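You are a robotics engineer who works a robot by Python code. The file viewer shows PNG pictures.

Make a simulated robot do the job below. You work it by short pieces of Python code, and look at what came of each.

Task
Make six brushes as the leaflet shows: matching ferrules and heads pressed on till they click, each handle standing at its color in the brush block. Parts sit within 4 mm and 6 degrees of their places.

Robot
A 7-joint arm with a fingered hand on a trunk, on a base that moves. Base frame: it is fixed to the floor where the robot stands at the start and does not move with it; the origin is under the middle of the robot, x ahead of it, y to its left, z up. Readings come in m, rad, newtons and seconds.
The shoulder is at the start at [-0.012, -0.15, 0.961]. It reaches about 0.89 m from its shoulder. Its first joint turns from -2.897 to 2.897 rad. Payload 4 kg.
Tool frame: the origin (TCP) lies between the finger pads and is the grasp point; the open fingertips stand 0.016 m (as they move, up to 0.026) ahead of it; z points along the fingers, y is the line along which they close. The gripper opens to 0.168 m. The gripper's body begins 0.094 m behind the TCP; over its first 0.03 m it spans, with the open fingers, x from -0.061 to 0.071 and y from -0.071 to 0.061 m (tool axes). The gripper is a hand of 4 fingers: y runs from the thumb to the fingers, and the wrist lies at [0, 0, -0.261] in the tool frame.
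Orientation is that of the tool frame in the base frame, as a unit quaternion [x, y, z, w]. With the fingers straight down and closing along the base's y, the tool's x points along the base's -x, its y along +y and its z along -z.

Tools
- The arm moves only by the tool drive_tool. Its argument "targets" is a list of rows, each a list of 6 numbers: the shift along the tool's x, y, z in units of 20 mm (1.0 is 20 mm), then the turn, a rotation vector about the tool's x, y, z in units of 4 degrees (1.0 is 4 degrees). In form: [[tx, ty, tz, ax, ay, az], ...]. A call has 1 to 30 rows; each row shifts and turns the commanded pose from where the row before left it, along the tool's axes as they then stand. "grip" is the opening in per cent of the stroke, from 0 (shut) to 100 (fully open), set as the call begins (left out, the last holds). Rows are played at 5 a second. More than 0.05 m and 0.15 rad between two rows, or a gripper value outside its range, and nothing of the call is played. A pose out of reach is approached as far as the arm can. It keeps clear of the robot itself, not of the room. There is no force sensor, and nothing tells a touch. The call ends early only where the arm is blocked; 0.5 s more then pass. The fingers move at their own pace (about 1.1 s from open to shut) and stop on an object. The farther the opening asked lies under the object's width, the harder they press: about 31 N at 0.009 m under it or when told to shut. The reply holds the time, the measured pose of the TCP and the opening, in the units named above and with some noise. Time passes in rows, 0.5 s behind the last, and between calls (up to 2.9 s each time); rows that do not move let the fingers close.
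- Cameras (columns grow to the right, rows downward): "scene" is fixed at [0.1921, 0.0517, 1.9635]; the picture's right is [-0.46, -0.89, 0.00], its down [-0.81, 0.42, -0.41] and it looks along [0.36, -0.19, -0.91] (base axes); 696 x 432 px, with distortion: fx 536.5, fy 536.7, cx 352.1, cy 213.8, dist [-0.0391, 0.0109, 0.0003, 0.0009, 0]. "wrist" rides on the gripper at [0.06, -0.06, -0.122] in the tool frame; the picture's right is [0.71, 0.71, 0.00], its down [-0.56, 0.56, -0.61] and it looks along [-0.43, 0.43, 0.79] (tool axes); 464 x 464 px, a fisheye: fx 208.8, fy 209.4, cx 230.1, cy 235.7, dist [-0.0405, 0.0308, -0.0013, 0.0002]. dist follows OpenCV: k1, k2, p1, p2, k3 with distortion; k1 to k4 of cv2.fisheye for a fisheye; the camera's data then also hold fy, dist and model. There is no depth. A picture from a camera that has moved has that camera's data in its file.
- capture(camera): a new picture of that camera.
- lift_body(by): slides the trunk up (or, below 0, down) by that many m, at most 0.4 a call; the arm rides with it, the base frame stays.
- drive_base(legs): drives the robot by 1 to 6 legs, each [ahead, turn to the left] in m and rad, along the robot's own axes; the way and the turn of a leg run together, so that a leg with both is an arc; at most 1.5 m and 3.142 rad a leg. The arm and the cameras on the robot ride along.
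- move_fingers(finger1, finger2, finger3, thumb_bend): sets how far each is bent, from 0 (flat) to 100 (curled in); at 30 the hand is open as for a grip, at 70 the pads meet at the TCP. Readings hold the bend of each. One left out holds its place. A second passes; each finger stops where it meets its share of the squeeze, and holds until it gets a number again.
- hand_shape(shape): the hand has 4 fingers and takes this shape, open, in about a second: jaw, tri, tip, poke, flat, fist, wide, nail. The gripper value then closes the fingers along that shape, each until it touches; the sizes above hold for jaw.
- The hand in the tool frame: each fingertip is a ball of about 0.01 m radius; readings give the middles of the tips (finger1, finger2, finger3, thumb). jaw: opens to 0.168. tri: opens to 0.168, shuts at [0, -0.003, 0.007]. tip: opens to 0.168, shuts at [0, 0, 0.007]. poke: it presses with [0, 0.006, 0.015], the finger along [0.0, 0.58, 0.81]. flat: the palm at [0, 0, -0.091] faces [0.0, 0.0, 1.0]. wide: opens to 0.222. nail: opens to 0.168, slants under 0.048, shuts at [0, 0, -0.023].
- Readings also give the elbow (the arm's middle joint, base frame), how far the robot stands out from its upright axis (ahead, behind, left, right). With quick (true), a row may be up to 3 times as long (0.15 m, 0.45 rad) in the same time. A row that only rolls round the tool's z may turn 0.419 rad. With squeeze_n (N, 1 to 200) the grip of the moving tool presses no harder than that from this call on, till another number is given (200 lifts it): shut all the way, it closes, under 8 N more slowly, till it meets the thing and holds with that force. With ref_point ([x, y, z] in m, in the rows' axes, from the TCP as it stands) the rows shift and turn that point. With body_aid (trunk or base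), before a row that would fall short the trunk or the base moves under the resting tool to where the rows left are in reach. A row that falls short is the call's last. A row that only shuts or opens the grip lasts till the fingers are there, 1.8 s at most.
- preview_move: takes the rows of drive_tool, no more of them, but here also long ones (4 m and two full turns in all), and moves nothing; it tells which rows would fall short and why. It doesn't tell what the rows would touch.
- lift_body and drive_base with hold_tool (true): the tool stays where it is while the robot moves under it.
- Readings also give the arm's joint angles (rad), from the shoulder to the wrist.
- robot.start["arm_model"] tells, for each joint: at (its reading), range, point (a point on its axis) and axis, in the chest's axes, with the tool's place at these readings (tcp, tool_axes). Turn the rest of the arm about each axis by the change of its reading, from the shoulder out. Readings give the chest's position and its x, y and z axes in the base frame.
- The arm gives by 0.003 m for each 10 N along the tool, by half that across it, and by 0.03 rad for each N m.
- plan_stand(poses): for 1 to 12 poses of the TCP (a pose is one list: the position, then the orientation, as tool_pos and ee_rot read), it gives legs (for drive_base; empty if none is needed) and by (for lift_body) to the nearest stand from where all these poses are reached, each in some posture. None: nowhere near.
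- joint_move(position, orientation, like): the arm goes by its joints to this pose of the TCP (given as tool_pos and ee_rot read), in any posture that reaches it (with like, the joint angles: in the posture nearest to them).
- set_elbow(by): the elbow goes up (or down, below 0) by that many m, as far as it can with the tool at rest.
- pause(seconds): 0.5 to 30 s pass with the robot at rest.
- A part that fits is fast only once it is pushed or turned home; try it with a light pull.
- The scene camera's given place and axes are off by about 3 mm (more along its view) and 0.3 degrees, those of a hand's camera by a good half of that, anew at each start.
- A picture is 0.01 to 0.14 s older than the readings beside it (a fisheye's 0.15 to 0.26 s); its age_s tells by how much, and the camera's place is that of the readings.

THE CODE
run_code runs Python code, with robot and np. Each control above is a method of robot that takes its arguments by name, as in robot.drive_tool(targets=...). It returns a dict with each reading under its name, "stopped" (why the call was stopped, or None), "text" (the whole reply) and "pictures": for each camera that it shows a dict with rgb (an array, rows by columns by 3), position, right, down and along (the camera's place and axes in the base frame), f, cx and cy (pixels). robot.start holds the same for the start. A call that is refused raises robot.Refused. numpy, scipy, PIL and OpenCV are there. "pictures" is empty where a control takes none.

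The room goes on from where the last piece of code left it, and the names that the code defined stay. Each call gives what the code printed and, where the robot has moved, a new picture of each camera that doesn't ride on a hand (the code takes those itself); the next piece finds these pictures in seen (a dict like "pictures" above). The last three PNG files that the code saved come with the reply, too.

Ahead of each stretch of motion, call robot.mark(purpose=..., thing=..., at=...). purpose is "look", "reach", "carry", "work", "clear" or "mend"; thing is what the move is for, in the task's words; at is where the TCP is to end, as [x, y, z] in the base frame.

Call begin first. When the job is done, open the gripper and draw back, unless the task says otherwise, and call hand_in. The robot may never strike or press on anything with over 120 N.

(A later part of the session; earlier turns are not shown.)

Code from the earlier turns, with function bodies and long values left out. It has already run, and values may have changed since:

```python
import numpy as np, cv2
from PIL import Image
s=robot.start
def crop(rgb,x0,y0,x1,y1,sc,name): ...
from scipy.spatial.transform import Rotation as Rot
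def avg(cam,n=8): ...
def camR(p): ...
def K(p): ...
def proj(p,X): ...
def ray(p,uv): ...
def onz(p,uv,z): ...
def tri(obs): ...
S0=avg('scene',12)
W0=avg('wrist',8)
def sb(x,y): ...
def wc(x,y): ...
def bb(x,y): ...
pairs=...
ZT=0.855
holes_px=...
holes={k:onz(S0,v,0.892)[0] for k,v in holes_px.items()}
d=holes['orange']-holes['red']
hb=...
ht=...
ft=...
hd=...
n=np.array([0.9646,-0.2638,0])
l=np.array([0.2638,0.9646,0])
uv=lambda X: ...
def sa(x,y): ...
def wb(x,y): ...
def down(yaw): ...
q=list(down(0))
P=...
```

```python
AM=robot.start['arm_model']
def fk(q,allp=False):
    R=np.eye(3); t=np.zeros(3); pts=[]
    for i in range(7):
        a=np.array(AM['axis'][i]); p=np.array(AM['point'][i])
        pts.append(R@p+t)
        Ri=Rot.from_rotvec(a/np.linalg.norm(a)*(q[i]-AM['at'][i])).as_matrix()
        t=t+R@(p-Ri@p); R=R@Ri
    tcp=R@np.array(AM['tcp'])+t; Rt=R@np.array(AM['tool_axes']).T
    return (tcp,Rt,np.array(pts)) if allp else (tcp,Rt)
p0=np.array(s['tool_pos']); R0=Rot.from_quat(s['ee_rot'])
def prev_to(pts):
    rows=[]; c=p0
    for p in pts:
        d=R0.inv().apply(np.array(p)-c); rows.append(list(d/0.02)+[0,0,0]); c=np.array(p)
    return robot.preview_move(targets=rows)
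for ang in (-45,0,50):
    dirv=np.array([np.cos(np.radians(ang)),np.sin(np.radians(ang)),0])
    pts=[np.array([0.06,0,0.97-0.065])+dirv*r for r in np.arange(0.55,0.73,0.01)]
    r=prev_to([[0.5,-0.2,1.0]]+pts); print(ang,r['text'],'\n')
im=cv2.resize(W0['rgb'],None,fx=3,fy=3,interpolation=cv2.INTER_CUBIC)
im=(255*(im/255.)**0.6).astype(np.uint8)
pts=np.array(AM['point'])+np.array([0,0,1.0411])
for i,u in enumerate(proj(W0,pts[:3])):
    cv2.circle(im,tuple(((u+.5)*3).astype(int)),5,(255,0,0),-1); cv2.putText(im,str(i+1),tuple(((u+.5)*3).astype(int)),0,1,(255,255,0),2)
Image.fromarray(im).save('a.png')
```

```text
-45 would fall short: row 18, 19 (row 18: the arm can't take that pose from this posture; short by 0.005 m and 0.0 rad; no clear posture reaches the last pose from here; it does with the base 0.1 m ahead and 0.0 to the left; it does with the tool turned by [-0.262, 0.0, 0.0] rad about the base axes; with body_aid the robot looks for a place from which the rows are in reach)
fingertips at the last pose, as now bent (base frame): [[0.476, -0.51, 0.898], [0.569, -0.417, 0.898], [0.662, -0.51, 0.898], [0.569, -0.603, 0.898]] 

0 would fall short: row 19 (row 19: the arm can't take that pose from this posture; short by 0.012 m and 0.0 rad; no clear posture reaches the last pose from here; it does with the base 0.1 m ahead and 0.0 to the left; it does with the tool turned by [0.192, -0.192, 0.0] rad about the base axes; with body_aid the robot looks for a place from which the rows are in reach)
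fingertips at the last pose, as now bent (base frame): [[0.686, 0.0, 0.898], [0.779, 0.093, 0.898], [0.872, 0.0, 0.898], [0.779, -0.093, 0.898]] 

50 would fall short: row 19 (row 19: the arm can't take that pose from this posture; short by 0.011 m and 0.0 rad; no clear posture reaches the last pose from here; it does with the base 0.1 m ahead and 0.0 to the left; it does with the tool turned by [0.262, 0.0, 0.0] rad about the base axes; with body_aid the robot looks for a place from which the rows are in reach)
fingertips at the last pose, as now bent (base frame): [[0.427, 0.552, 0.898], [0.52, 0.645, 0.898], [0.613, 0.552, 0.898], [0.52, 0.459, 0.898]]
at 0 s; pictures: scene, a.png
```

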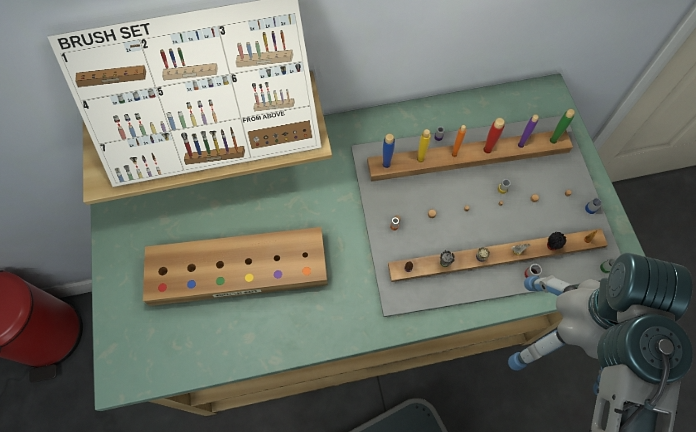

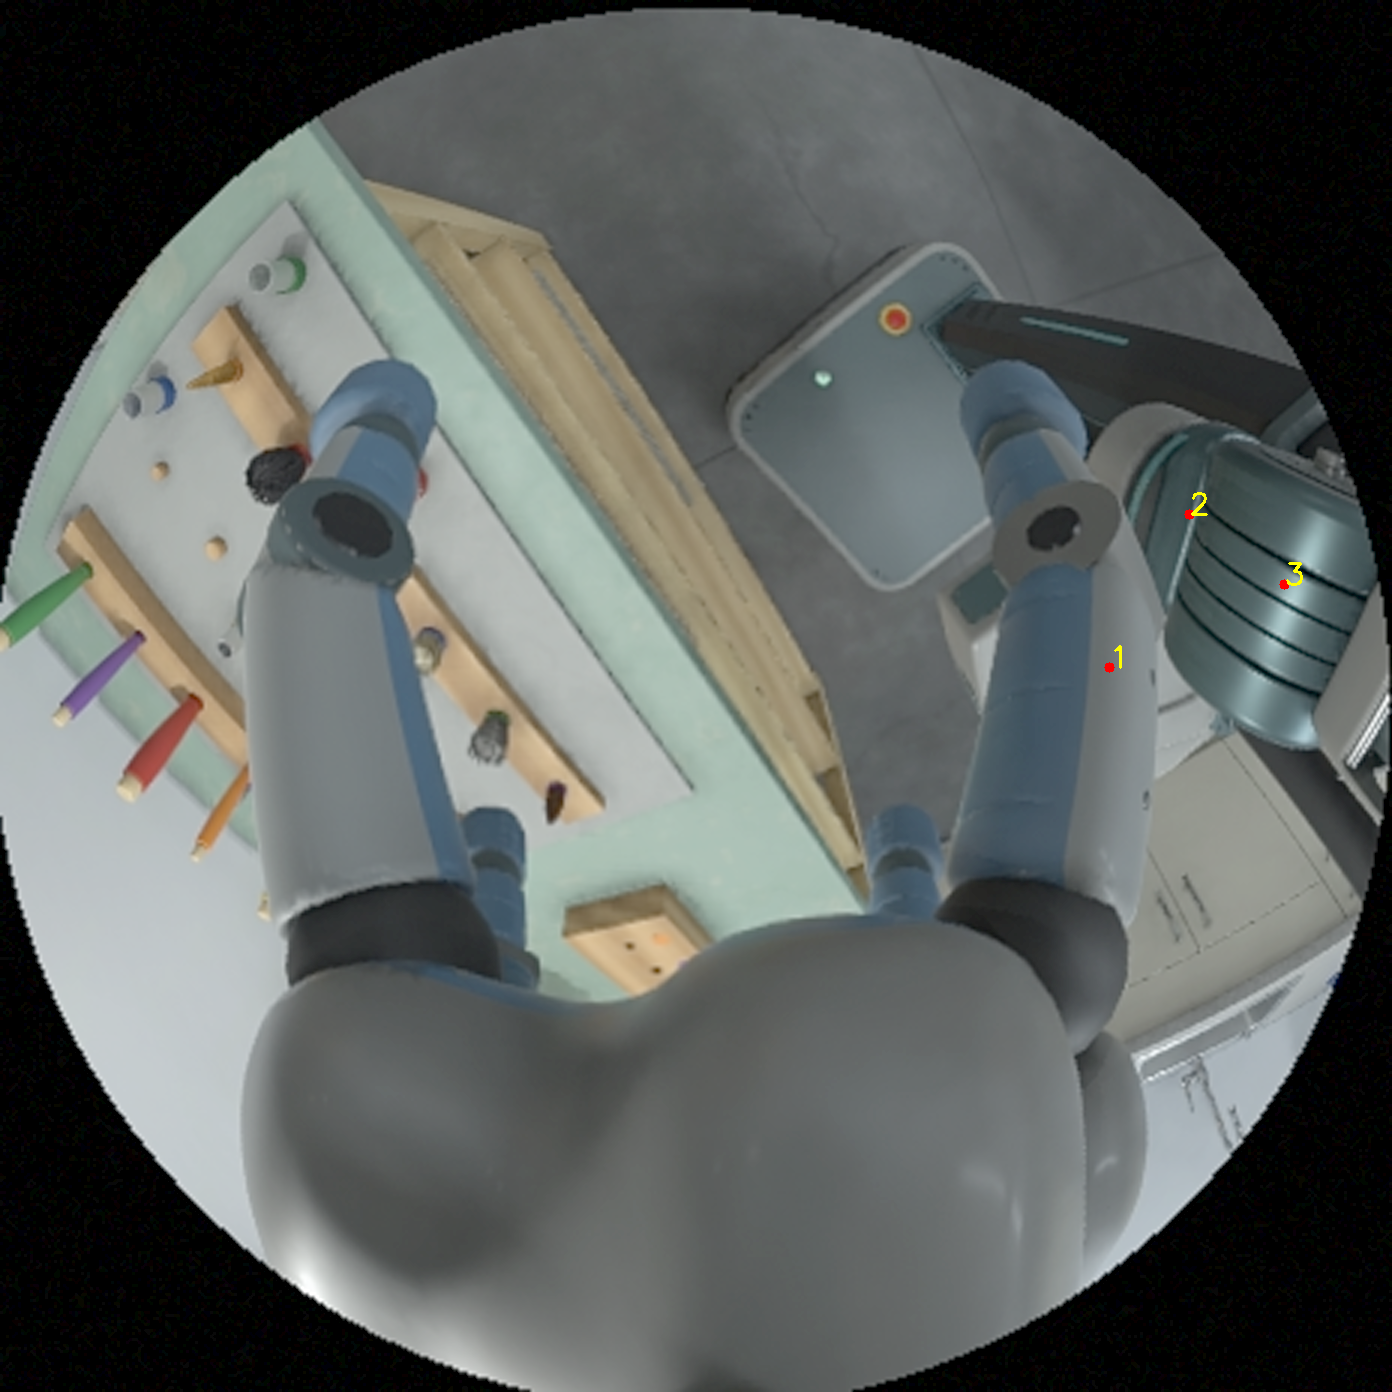

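```python
print('carriage',onz(W0,[[940/3,590/3],[980/3,720/3]],0.85),onz(W0,[[940/3,590/3]],0.75))
robot.mark(purpose='reach',thing='red handle',at=[0.622,-0.523,1.03])
r=robot.lift_body(by=0.065); print(r['text'])
W1=avg('wrist',4)
th=np.radians(37.4)
r=robot.drive_base(legs=[[-0.10,0],[0,-np.radians(15.3)-np.radians(38)],[0.18,np.radians(38)]]); print(r['text'])
W2=avg('wrist',6); S2=avg('scene',6)
print(S2['position'],W2['position'])
Image.fromarray(W2['rgb']).resize((1392,1392),Image.LANCZOS).save('a.png')
```

```text
carriage [[ 0.14   -0.1359  0.85  ]
 [ 0.1767 -0.0047  0.85  ]] [[ 0.142 -0.067  0.75 ]]
clock: 1.4
tool_pos: [0.1937, -0.3348, 1.1661]
ee_rot: [0.001, 1.0, 0.0, 0.0]
width: 0.1682
shape: jaw
bend: [30.0, 30.0, 30.0, 30.0]
fingertips: [[0.0926, 0.0, 0.0079], [-0.0007, 0.0933, 0.0072], [-0.093, 0.0003, 0.0072], [0.0001, -0.0933, 0.0068]]
joint angles: [2.016, -1.279, -0.162, 1.653, 0.0, 1.651, -2.306]
elbow: [-0.0166, -0.1436, 1.3653]
trunk travel left (down, up): [-0.59, 0.0]
robot x, y, heading: [0.0028, 0.0001, 0.003]
stands out: [0.298, 0.255, 0.267, 0.44]
chest position: [-0.0006, 0.0001, 1.1038]
chest axes: [[1.0, 0.0, 0.0001], [0.0, 1.0, 0.0001], [-0.0001, -0.0001, 1.0]]
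clock: 6.8
tool_pos: [0.1408, -0.4743, 1.168]
ee_rot: [0.134, 0.991, 0.0, 0.0]
width: 0.1682
shape: jaw
bend: [30.0, 30.0, 30.0, 30.0]
fingertips: [[0.0926, 0.0, 0.0079], [-0.0007, 0.0933, 0.0072], [-0.093, 0.0003, 0.0072], [0.0001, -0.0933, 0.0068]]
joint angles: [2.012, -1.278, -0.162, 1.649, -0.002, 1.656, -2.304]
elbow: [-0.0161, -0.2331, 1.3663]
trunk travel left (down, up): [-0.588, 0.002]
robot x, y, heading: [0.0412, -0.0988, -0.266]
stands out: [0.298, 0.261, 0.267, 0.44]
chest position: [0.0428, -0.0997, 1.1045]
chest axes: [[0.9643, -0.2647, 0.0004], [0.2647, 0.9643, 0.0001], [-0.0004, 0.0, 1.0]]
[0.1921 0.0517 1.9635] [ 0.0662 -0.5162  1.2898]
at 7 s; pictures: scene, a.png
```

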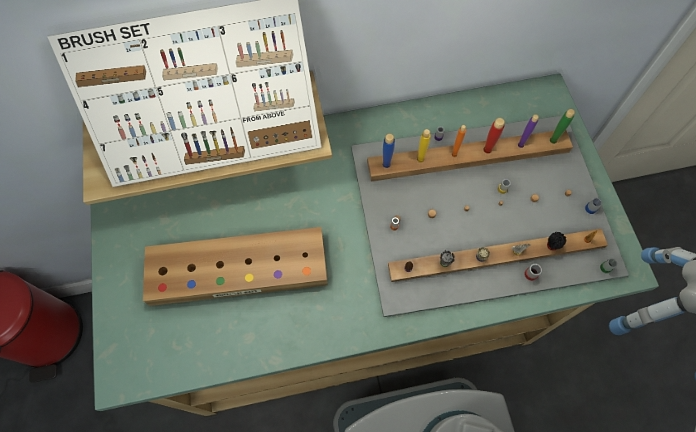

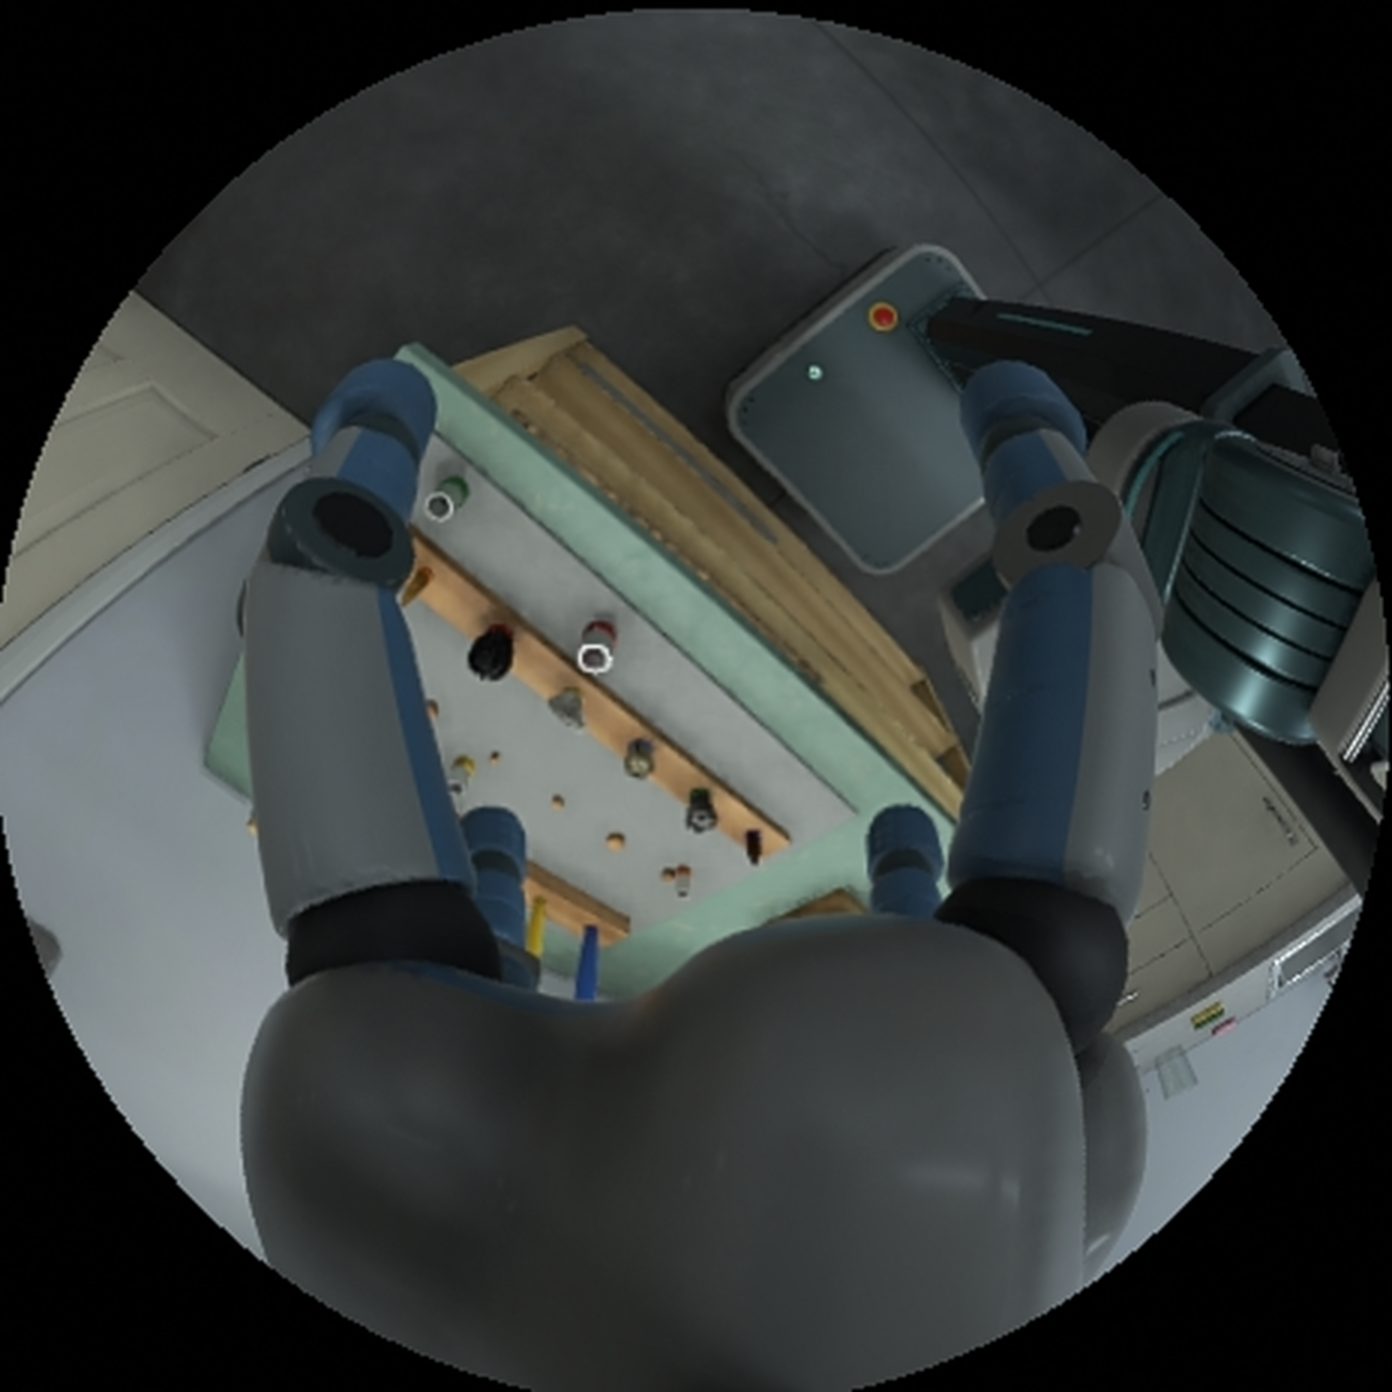

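```python
def gam(rgb,g=0.6): return (255*(rgb/255.)**g).astype(np.uint8)
def view(p,x0,y0,x1,y1,sc,name=None,pts=None,lines=None,g=1.0):
    src=p['rgb']
    M=np.array([[sc,0,-(x0-.5)*sc-.5+0],[0,sc,-(y0-.5)*sc-.5]],float)
    im=cv2.warpAffine(src,M,(int((x1-x0)*sc),int((y1-y0)*sc)),flags=cv2.INTER_CUBIC)
    if g!=1: im=gam(im,g)
    T=lambda u:(np.c_[u,np.ones(len(u))]@M.T)
    if pts is not None:
        for u in T(proj(p,pts)): cv2.drawMarker(im,tuple(np.round(u).astype(int)),(255,0,255),cv2.MARKER_CROSS,9,1)
    if lines is not None:
        for L in lines: cv2.polylines(im,[np.round(T(proj(p,L))*16).astype(np.int32)],False,(255,0,255),1,cv2.LINE_AA,4)
    if name: Image.fromarray(im).save(name)
    return im
TB=lambda u,v,z: n*u+l*v+np.array([0,0,z])
Ls=[np.array([TB(0.385,v,z) for v in np.linspace(-0.57,0.57,30)]) for z in (0,)]
Ls+= [np.array([TB(0.0676+0.261,v,0.19) for v in np.linspace(-0.3,0.13,30)])]
Ls+= [np.array([TB(0.385,v,z) for z in np.linspace(0,0.83,30)]) for v in (-0.57,0.57)]
view(S2,140,290,620,432,3.5,'a.png',lines=Ls,g=0.7)
view(W2,120,80,340,290,6,'b.png',lines=Ls,g=0.7)
view(S2,490,215,630,300,10,'c.png')
```

```text
at 7 s; pictures: a.png, b.png, c.png
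```

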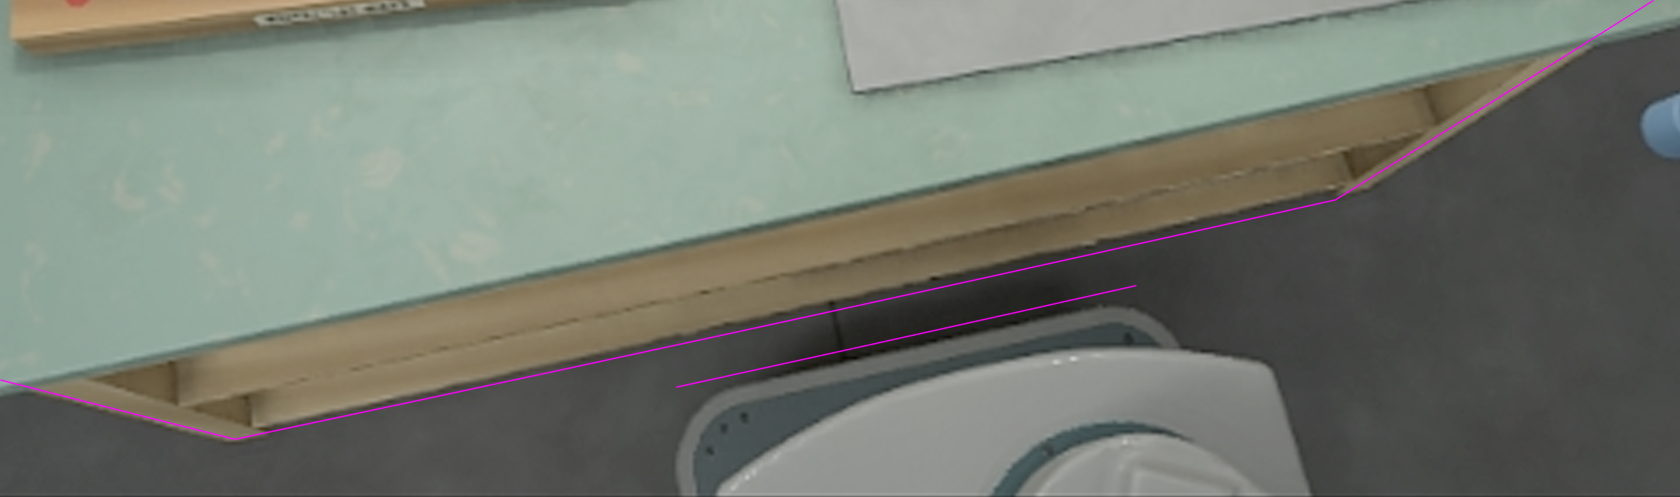

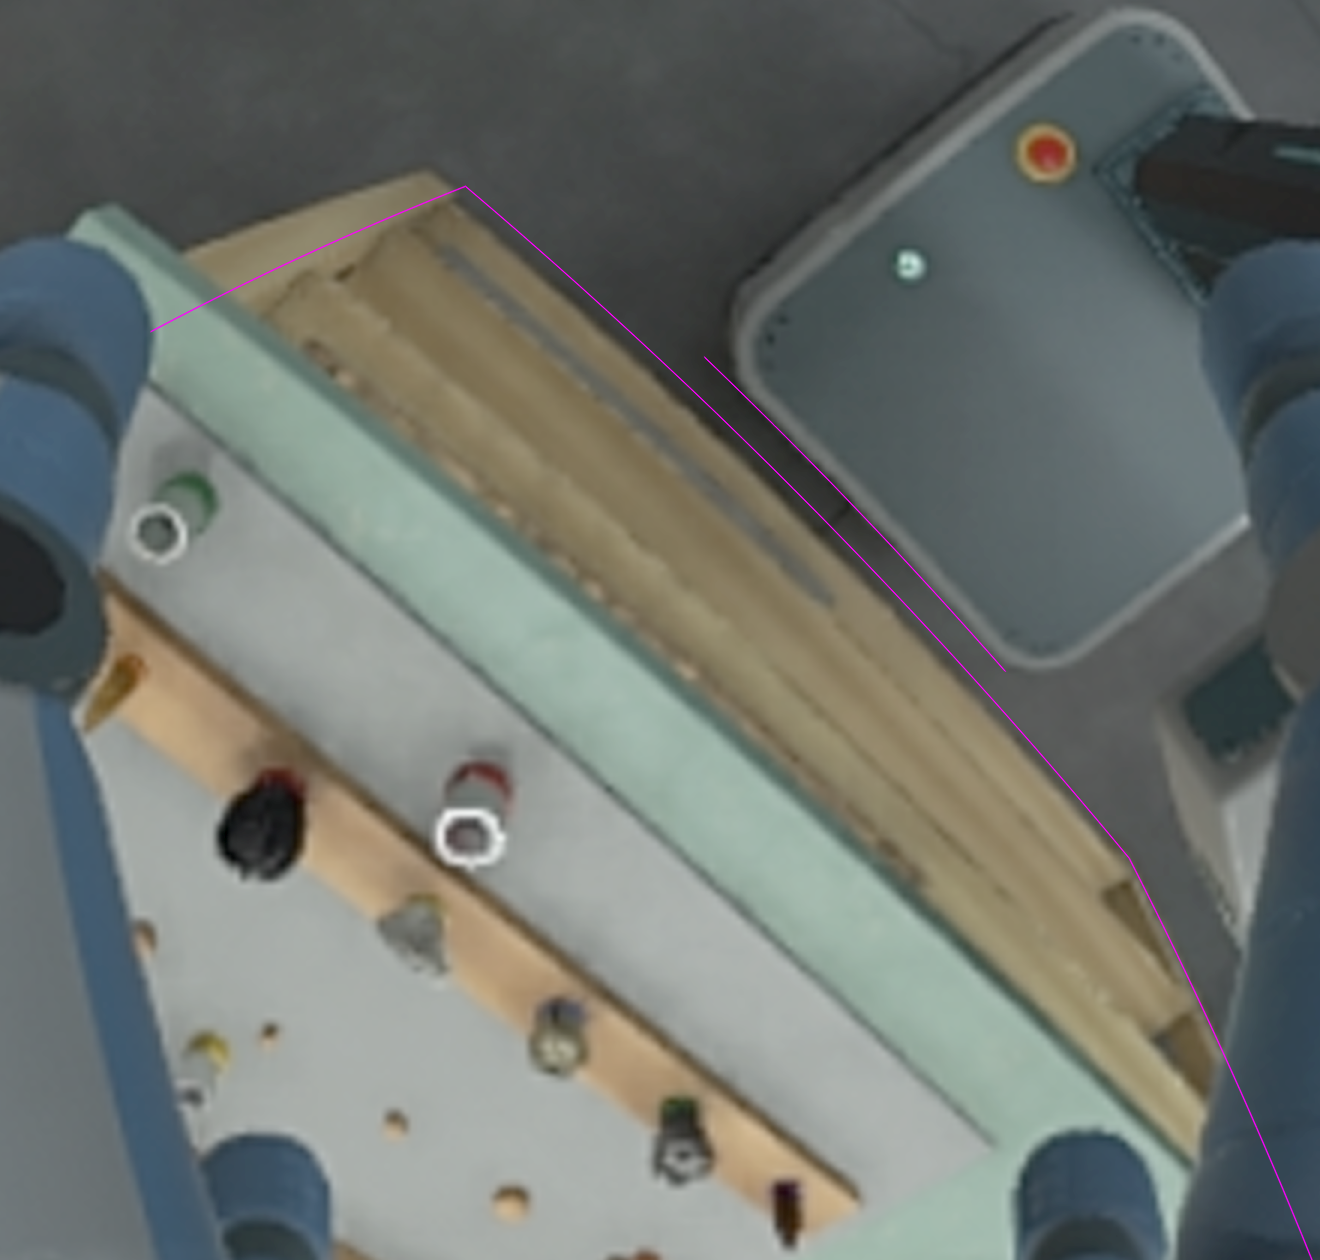

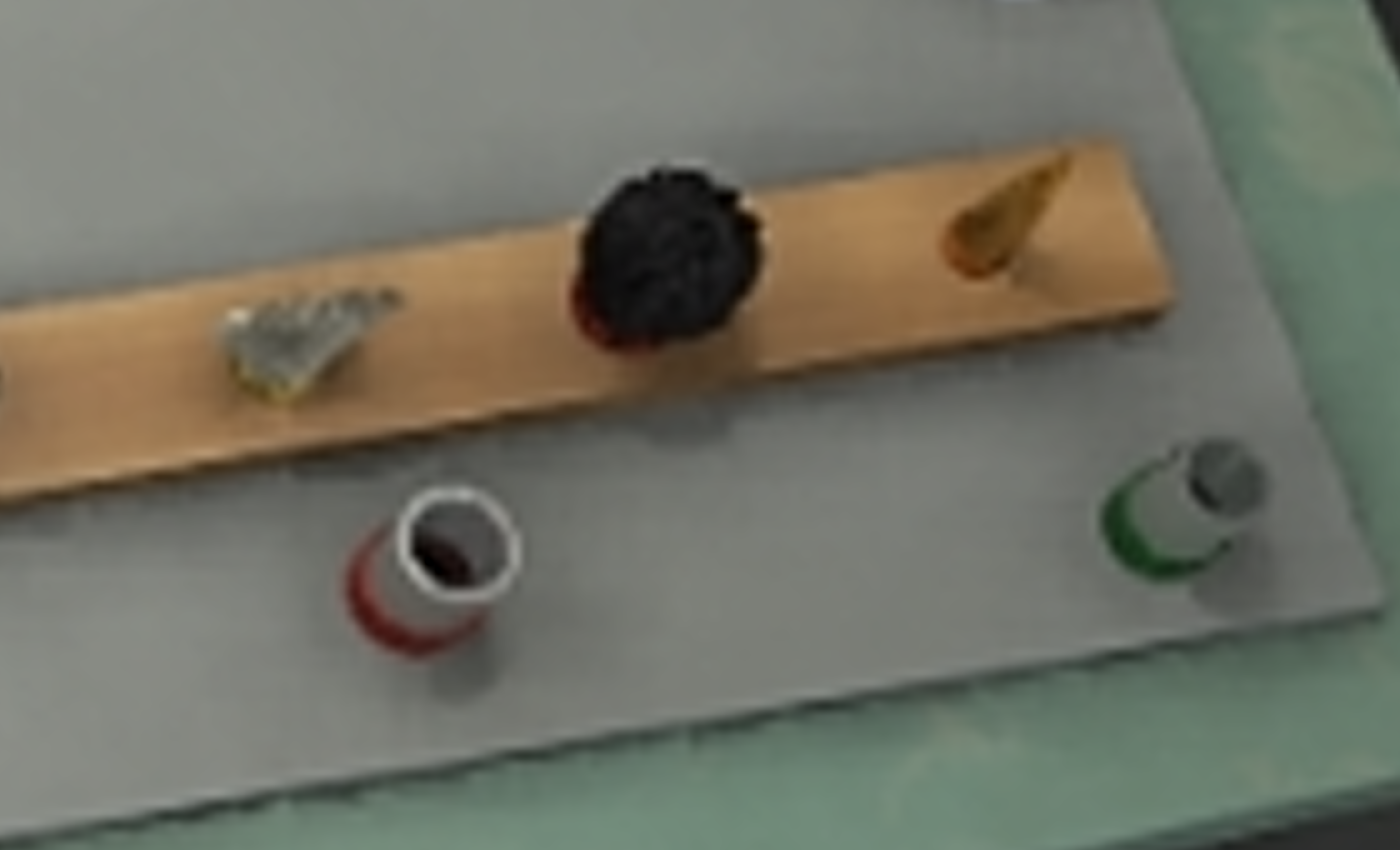

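```python
for z in (0.8,0.86,0.92): print(z,uv(onz(S2,[[140+x/3.5,290+y/3.5] for x,y in [(720,490),(850,405),(950,370),(1070,350),(1270,365)]],z)))
print(uv(tri([(S2,[140+1270/3.5-.5,290+365/3.5-.5]),(W2,[120+1155/6-.5,80+710/6-.5])])[0]))
```

```text
0.8 [[ 0.2126  0.1053  0.8   ]
 [ 0.2427  0.0211  0.8   ]
 [ 0.2497 -0.0412  0.8   ]
 [ 0.2458 -0.1138  0.8   ]
 [ 0.2126 -0.2277  0.8   ]]
0.86 [[ 0.2105  0.1051  0.86  ]
 [ 0.239   0.0252  0.86  ]
 [ 0.2456 -0.0339  0.86  ]
 [ 0.242  -0.1028  0.86  ]
 [ 0.2105 -0.2108  0.86  ]]
0.92 [[ 0.2083  0.1048  0.92  ]
 [ 0.2354  0.0293  0.92  ]
 [ 0.2416 -0.0266  0.92  ]
 [ 0.2382 -0.0917  0.92  ]
 [ 0.2084 -0.1939  0.92  ]]
[[ 0.2113 -0.2028  0.8862]]
at 7 s; pictures: none, as the robot has not moved
```

```python
r=robot.drive_base(legs=[[0.045,0]]); print(r['text']); last=r
for i in range(6):
    c=robot.capture(camera='wrist'); p=c['pictures']['wrist']; print(p['position'],p['right'],p['down'],p['along'],p['age_s'])
print(c['text'],c['taken'])
print({k:v for k,v in r.items() if k not in('text','pictures')})
print(uv(np.array(r['chest position'])))
```

```text
clock: 8.3
tool_pos: [0.1852, -0.4857, 1.1671]
ee_rot: [0.134, 0.991, 0.0, 0.0]
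width: 0.1682
shape: jaw
bend: [30.0, 30.0, 30.0, 30.0]
fingertips: [[0.0926, 0.0, 0.0079], [-0.0007, 0.0933, 0.0072], [-0.093, 0.0003, 0.0072], [0.0001, -0.0933, 0.0068]]
joint angles: [2.011, -1.278, -0.164, 1.649, 0.0, 1.655, -2.304]
elbow: [0.0325, -0.2478, 1.3692]
trunk travel left (down, up): [-0.588, 0.002]
robot x, y, heading: [0.088, -0.1109, -0.263]
stands out: [0.299, 0.262, 0.267, 0.44]
chest position: [0.0869, -0.1125, 1.1036]
chest axes: [[0.9643, -0.2649, 0.0], [0.2649, 0.9643, 0.0001], [0.0, -0.0001, 1.0]]
[ 0.1106 -0.5279  1.2898] [-0.4953  0.8686  0.0009] [0.686  0.3905 0.614 ] [ 0.533   0.3047 -0.7893] 0.217
[ 0.1106 -0.5279  1.2898] [-0.4953  0.8686  0.0009] [0.686  0.3905 0.614 ] [ 0.533   0.3047 -0.7893] 0.217
[ 0.1106 -0.5279  1.2898] [-0.4953  0.8686  0.0009] [0.686  0.3905 0.614 ] [ 0.533   0.3047 -0.7893] 0.217
[ 0.1106 -0.5279  1.2898] [-0.4953  0.8686  0.0009] [0.686  0.3905 0.614 ] [ 0.533   0.3047 -0.7893] 0.217
[ 0.1106 -0.5279  1.2898] [-0.4953  0.8686  0.0009] [0.686  0.3905 0.614 ] [ 0.533   0.3047 -0.7893] 0.217
[ 0.1106 -0.5279  1.2898] [-0.4953  0.8686  0.0009] [0.686  0.3905 0.614 ] [ 0.533   0.3047 -0.7893] 0.217
taken 
{'stopped': None, 'clock': 8.3, 'tool_pos': [0.1852, -0.4857, 1.1671], 'ee_rot': [0.134, 0.991, 0.0, 0.0], 'width': 0.1682, 'shape': 'jaw', 'bend': [30.0, 30.0, 30.0, 30.0], 'fingertips': [[0.0926, 0.0, 0.0079], [-0.0007, 0.0933, 0.0072], [-0.093, 0.0003, 0.0072], [0.0001, -0.0933, 0.0068]], 'joint angles': [2.011, -1.278, -0.164, 1.649, 0.0, 1.655, -2.304], 'elbow': [0.0325, -0.2478, 1.3692], 'trunk travel left (down, up)': [-0.588, 0.002], 'robot x, y, heading': [0.088, -0.1109, -0.263], 'stands out': [0.299, 0.262, 0.267, 0.44], 'chest position': [0.0869, -0.1125, 1.1036], 'chest axes': [[0.9643, -0.2649, 0.0], [0.2649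, 0.9643, 0.0001], [0.0, -0.0001, 1.0]]}
[[ 0.1135 -0.0856  1.1036]]
at 8 s; pictures: scene
```

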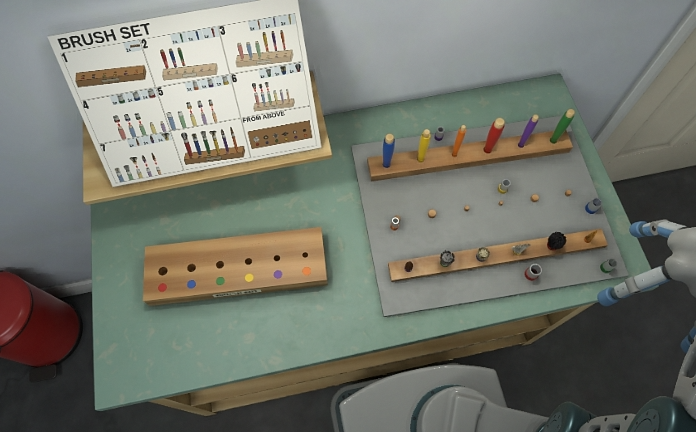

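```python
t38=np.radians(38)
_r=np.array([1,1,0])/2**.5; _a=np.array([-np.sin(t38)/2**.5,np.sin(t38)/2**.5,np.cos(t38)]); _d=np.cross(_a,_r)
RTC=np.array([_r,_d,_a]).T; CT=np.array([0.06,-0.06,-0.122])
def toolpose(p):
    R=camR(p)@RTC.T; return p['position']-R@CT, Rot.from_matrix(R)
LOG=[]; VIEWS={'W0':W0,'W1':W1,'W2':W2}
def now():
    return toolpose(robot.capture(camera='wrist')['pictures']['wrist'])
def RD(yaw): return Rot.from_euler('z',yaw,degrees=True)*Rot.from_quat([0,1,0,0])
cmd=list(now())
print(cmd[0],cmd[1].as_quat(),(cmd[1]*RD(-15.35).inv()).as_rotvec(degrees=True))
def mkpath(p0,wps,rad=0.03):
    P=[np.array(p0,float)]+[np.array(w,float) for w in wps]
    out=[P[0]]
    for i in range(1,len(P)-1):
        a,b,c=P[i-1],P[i],P[i+1]; la=np.linalg.norm(b-a); lc=np.linalg.norm(c-b)
        ri=rad[i-1] if np.ndim(rad) else rad
        if la<1e-6 or lc<1e-6: continue
        d1=min(ri,la*0.5); d2=min(ri,lc*0.5); s0=b+(a-b)*d1/la; s1=b+(c-b)*d2/lc
        for t in np.linspace(0,1,12): out.append((1-t)**2*s0+2*t*(1-t)*b+t*t*s1)
    out.append(P[-1]); out=np.array(out)
    sl=np.r_[0,np.cumsum(np.linalg.norm(np.diff(out,axis=0),axis=1))]
    return out,sl
def plan(wps,R=None,v=0.22,v0=0.04,v1=0.03,acc=0.35,rad=0.03,rspan=(0,1),nmin=1):
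    p0,R0=cmd; R=R0 if R is None else R
    pts,sl=mkpath(p0,wps,rad); L=sl[-1]
    rv=(R0.inv()*R).as_rotvec(); ang=np.linalg.norm(rv)
    ss=np.linspace(0,max(L,1e-9),400)
    vv=np.minimum(v,np.minimum(np.sqrt(v0**2+2*acc*ss),np.sqrt(v1**2+2*acc*(ss[-1]-ss))))
    tt=np.r_[0,np.cumsum(np.diff(ss)/(0.5*(vv[1:]+vv[:-1])))]
    N=max(nmin,int(np.ceil(tt[-1]/0.2)))
    while True:
        sk=np.interp(np.linspace(0,tt[-1],N+1),tt,ss)
        fr=np.clip((sk/ss[-1]-rspan[0])/(rspan[1]-rspan[0]),0,1)
        if np.max(np.diff(fr))*ang<0.14: break
        N+=1
    P=np.c_[[np.interp(sk,sl,pts[:,i]) for i in range(3)]].T
    Rs=[R0*Rot.from_rotvec(rv*f) for f in fr]
    rows=[list(Rs[i].inv().apply(P[i+1]-P[i])/0.02)+list((Rs[i].inv()*Rs[i+1]).as_rotvec(degrees=True)/4) for i in range(N)]
    return [[float(x) for x in r] for r in rows],P[-1],R
def run(rows,pe,Re,quiet=False,**kw):
    global last
    r=robot.drive_tool(targets=rows,**kw); last=r
    cmd[0],cmd[1]=pe,Re
    p,R=now(); LOG.append((r,p,R,pe.copy(),Re))
    if not quiet or r['stopped']:
        print('n',len(rows),'t',r['clock'],'stop',r['stopped'],'pos',p,'err mm',np.round((p-pe)*1e3,1),'rot err',np.round((R*Re.inv()).as_rotvec(degrees=True),2),'read-cam',np.round((np.array(r['tool_pos'])-p)*1e3,1),'w',r['width'])
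        print('   q',r['joint angles'],'chest z',r['chest position'][2],'tips',np.round(np.array(r['fingertips'])*1e3,1).tolist())
    if r['stopped']: print(r['text'])
    return r
def go(wps,R=None,grip=None,squeeze_n=None,quiet=False,pre=0,post=0,**kw):
    rows,pe,Re=plan(wps,R,**kw); k={}
    rows=[[0.]*6]*pre+rows+[[0.]*6]*post
    if grip is not None: k['grip']=grip
    if squeeze_n is not None: k['squeeze_n']=squeeze_n
    return run(rows,pe,Re,quiet,**k)
def pv(wps,R=None,**kw):
    rows,pe,Re=plan(wps,R,**kw); t=robot.preview_move(targets=rows)['text']; print(len(rows),t.split('\n')[0])
def look(name,nn=6):
    VIEWS[name]=avg('wrist',nn); VIEWS[name]['tips']=np.array(last['fingertips']); return VIEWS[name]
def big(p,name,sc=3,**k): view(p,0,0,464,464,sc,name,**k)
YAW=-62
VIEWS['W3']=avg('wrist',6)
pv([TB(0.63,-0.35,1.06),[0.6226,-0.523,1.03],[0.6226,-0.523,0.95]],RD(YAW))
robot.mark(purpose='reach',thing='red handle',at=[0.622,-0.523,0.95])
go([TB(0.60,-0.35,1.07)],RD(YAW),grip=45)
W4=look('W4'); big(W4,'a.png')
```

```text
[ 0.184  -0.4859  1.1676] [ 0.1332  0.9911 -0.0003 -0.0011] [-0.0162  0.132   0.0415]
15 every row is in reach
n 10 t 10.8 stop None pos [ 0.4864 -0.4966  1.0685] err mm [-0.  -0.7 -1.5] rot err [-0.17 -0.13 -0.03] read-cam [ 1.1 -1.5  0.5] w 0.0743
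   q [1.422, -1.182, 0.363, 1.354, 0.01, 1.419, -1.007] chest z 1.104 tips [[46.6, -0.1, 7.4], [-0.2, 47.0, 7.1], [-47.3, -0.5, 6.9], [0.1, -47.4, 6.1]]
at 11 s; pictures: scene, a.png
```

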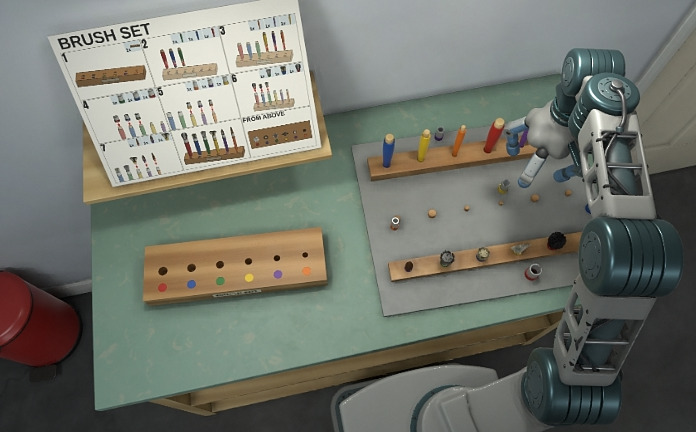

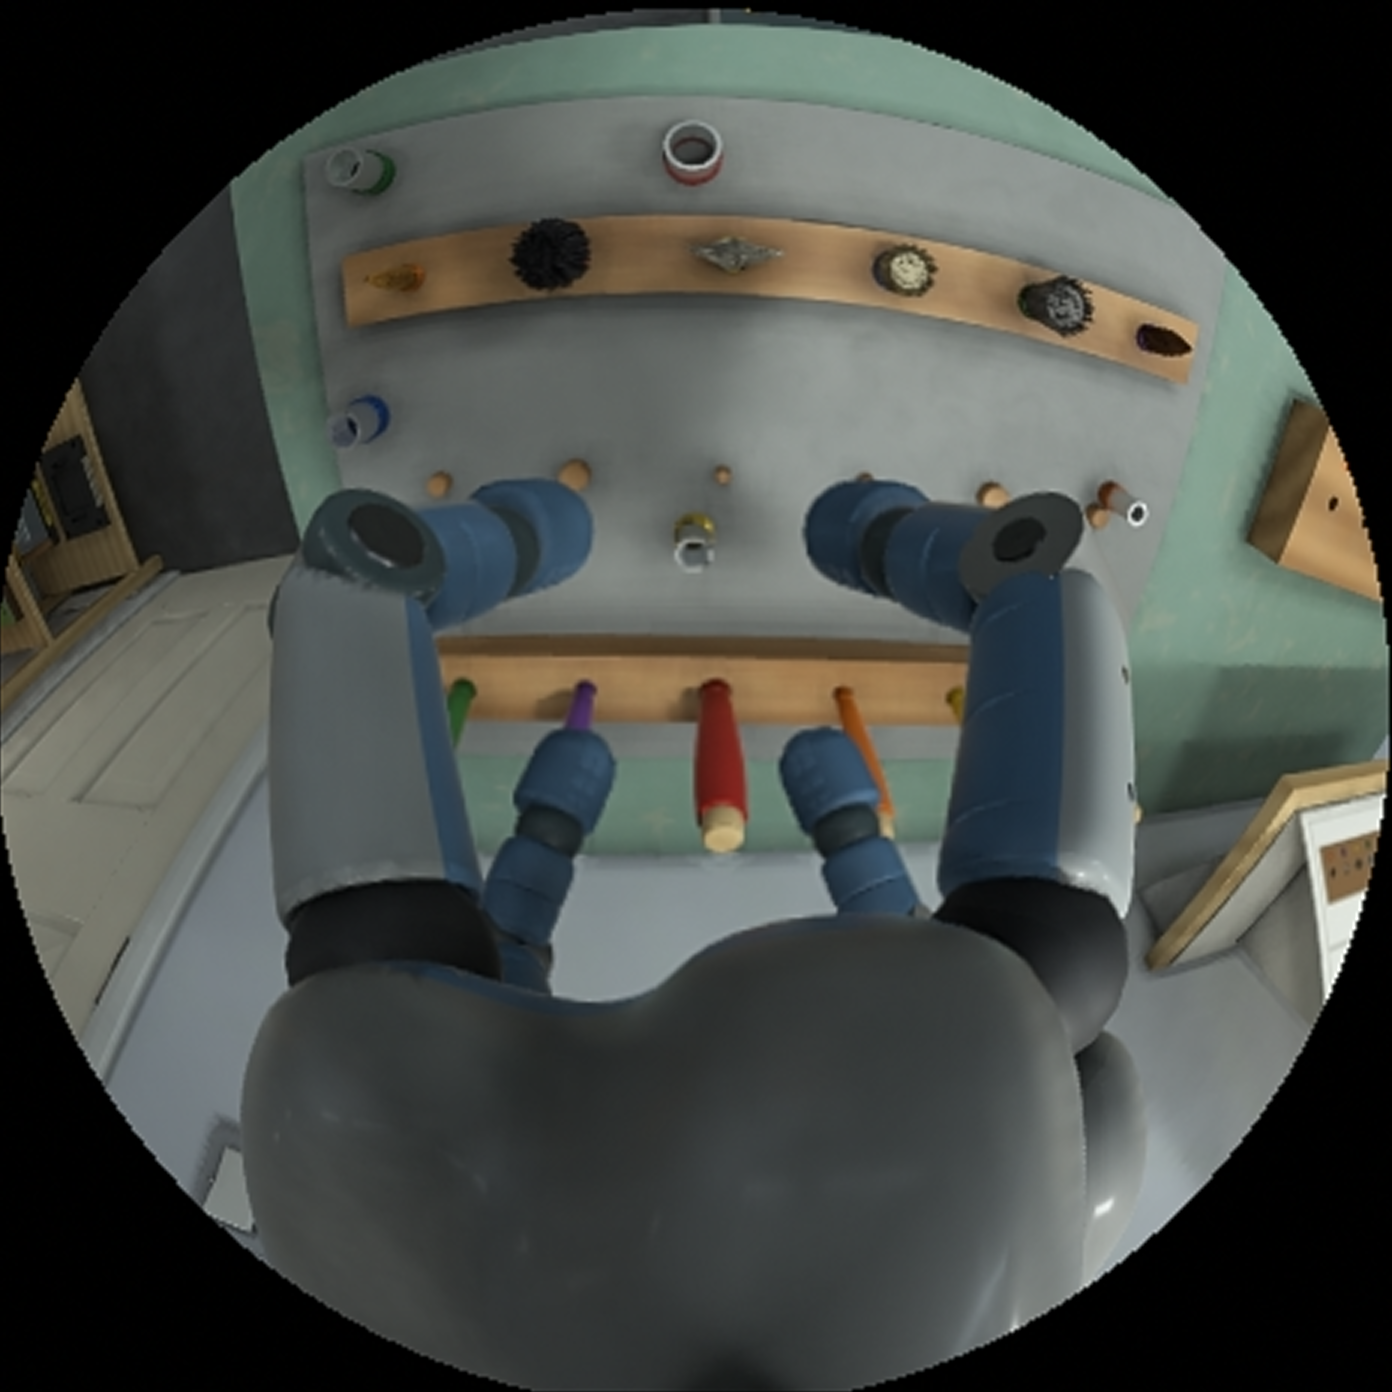

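```python
def raytool(p,uvp):
    P,R=toolpose(p); return R.inv().apply(p['position']-P),R.inv().apply(ray(p,uvp))[0]
for nm,p,px in (('open f1',W2,(350,525)),('45 f1',W4,(385,535)),('45 f1 mid',W4,(525,545)),('base',W4,(390,930))):
    o,d=raytool(p,np.array(px)/3-.5)
    print(nm,[ (o+d*(y-o[1])/d[1]).round(4) for y in (0,-0.012)])
P,R=toolpose(W4)
def circ(c,r,nn=40,R=None):
    a=np.linspace(0,2*np.pi,nn); X=np.c_[r*np.cos(a),r*np.sin(a),0*a]
    return np.array(c)+(X if R is None else R.apply(X))
def ball(p,c,r):
    d=c-p['position']; D=np.linalg.norm(d); d/=D; e=np.cross(d,[0,0,1.]); e/=np.linalg.norm(e); f=np.cross(d,e)
    a=np.linspace(0,2*np.pi,40); rr=r/np.sqrt(1-(r/D)**2)
    return c+rr*(np.outer(np.cos(a),e)+np.outer(np.sin(a),f))
tips=P+R.apply(W4['tips'])
view(W4,130,130,330,310,7,'a.png',lines=[ball(W4,t,0.01) for t in tips]+[circ([0.6226,-0.523,1.0],0.01),circ([0.622,-0.5232,0.882],0.01),circ([0.526,-0.5059,0.898],0.009)])
view(W4,95,30,405,190,5.5,'b.png')
```

```text
open f1 [array([ 0.2631,  0.    , -0.4133]), array([ 0.2225, -0.012 , -0.3551])]
45 f1 [array([ 0.3562,  0.    , -0.5667]), array([ 0.297 , -0.012 , -0.4777])]
45 f1 mid [array([-0.2849,  0.    ,  0.5645]), array([-0.2159, -0.012 ,  0.4272])]
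base [array([-0.1756,  0.    , -0.002 ]), array([-0.1285, -0.012 , -0.026 ])]
at 11 s; pictures: a.png, b.png
```

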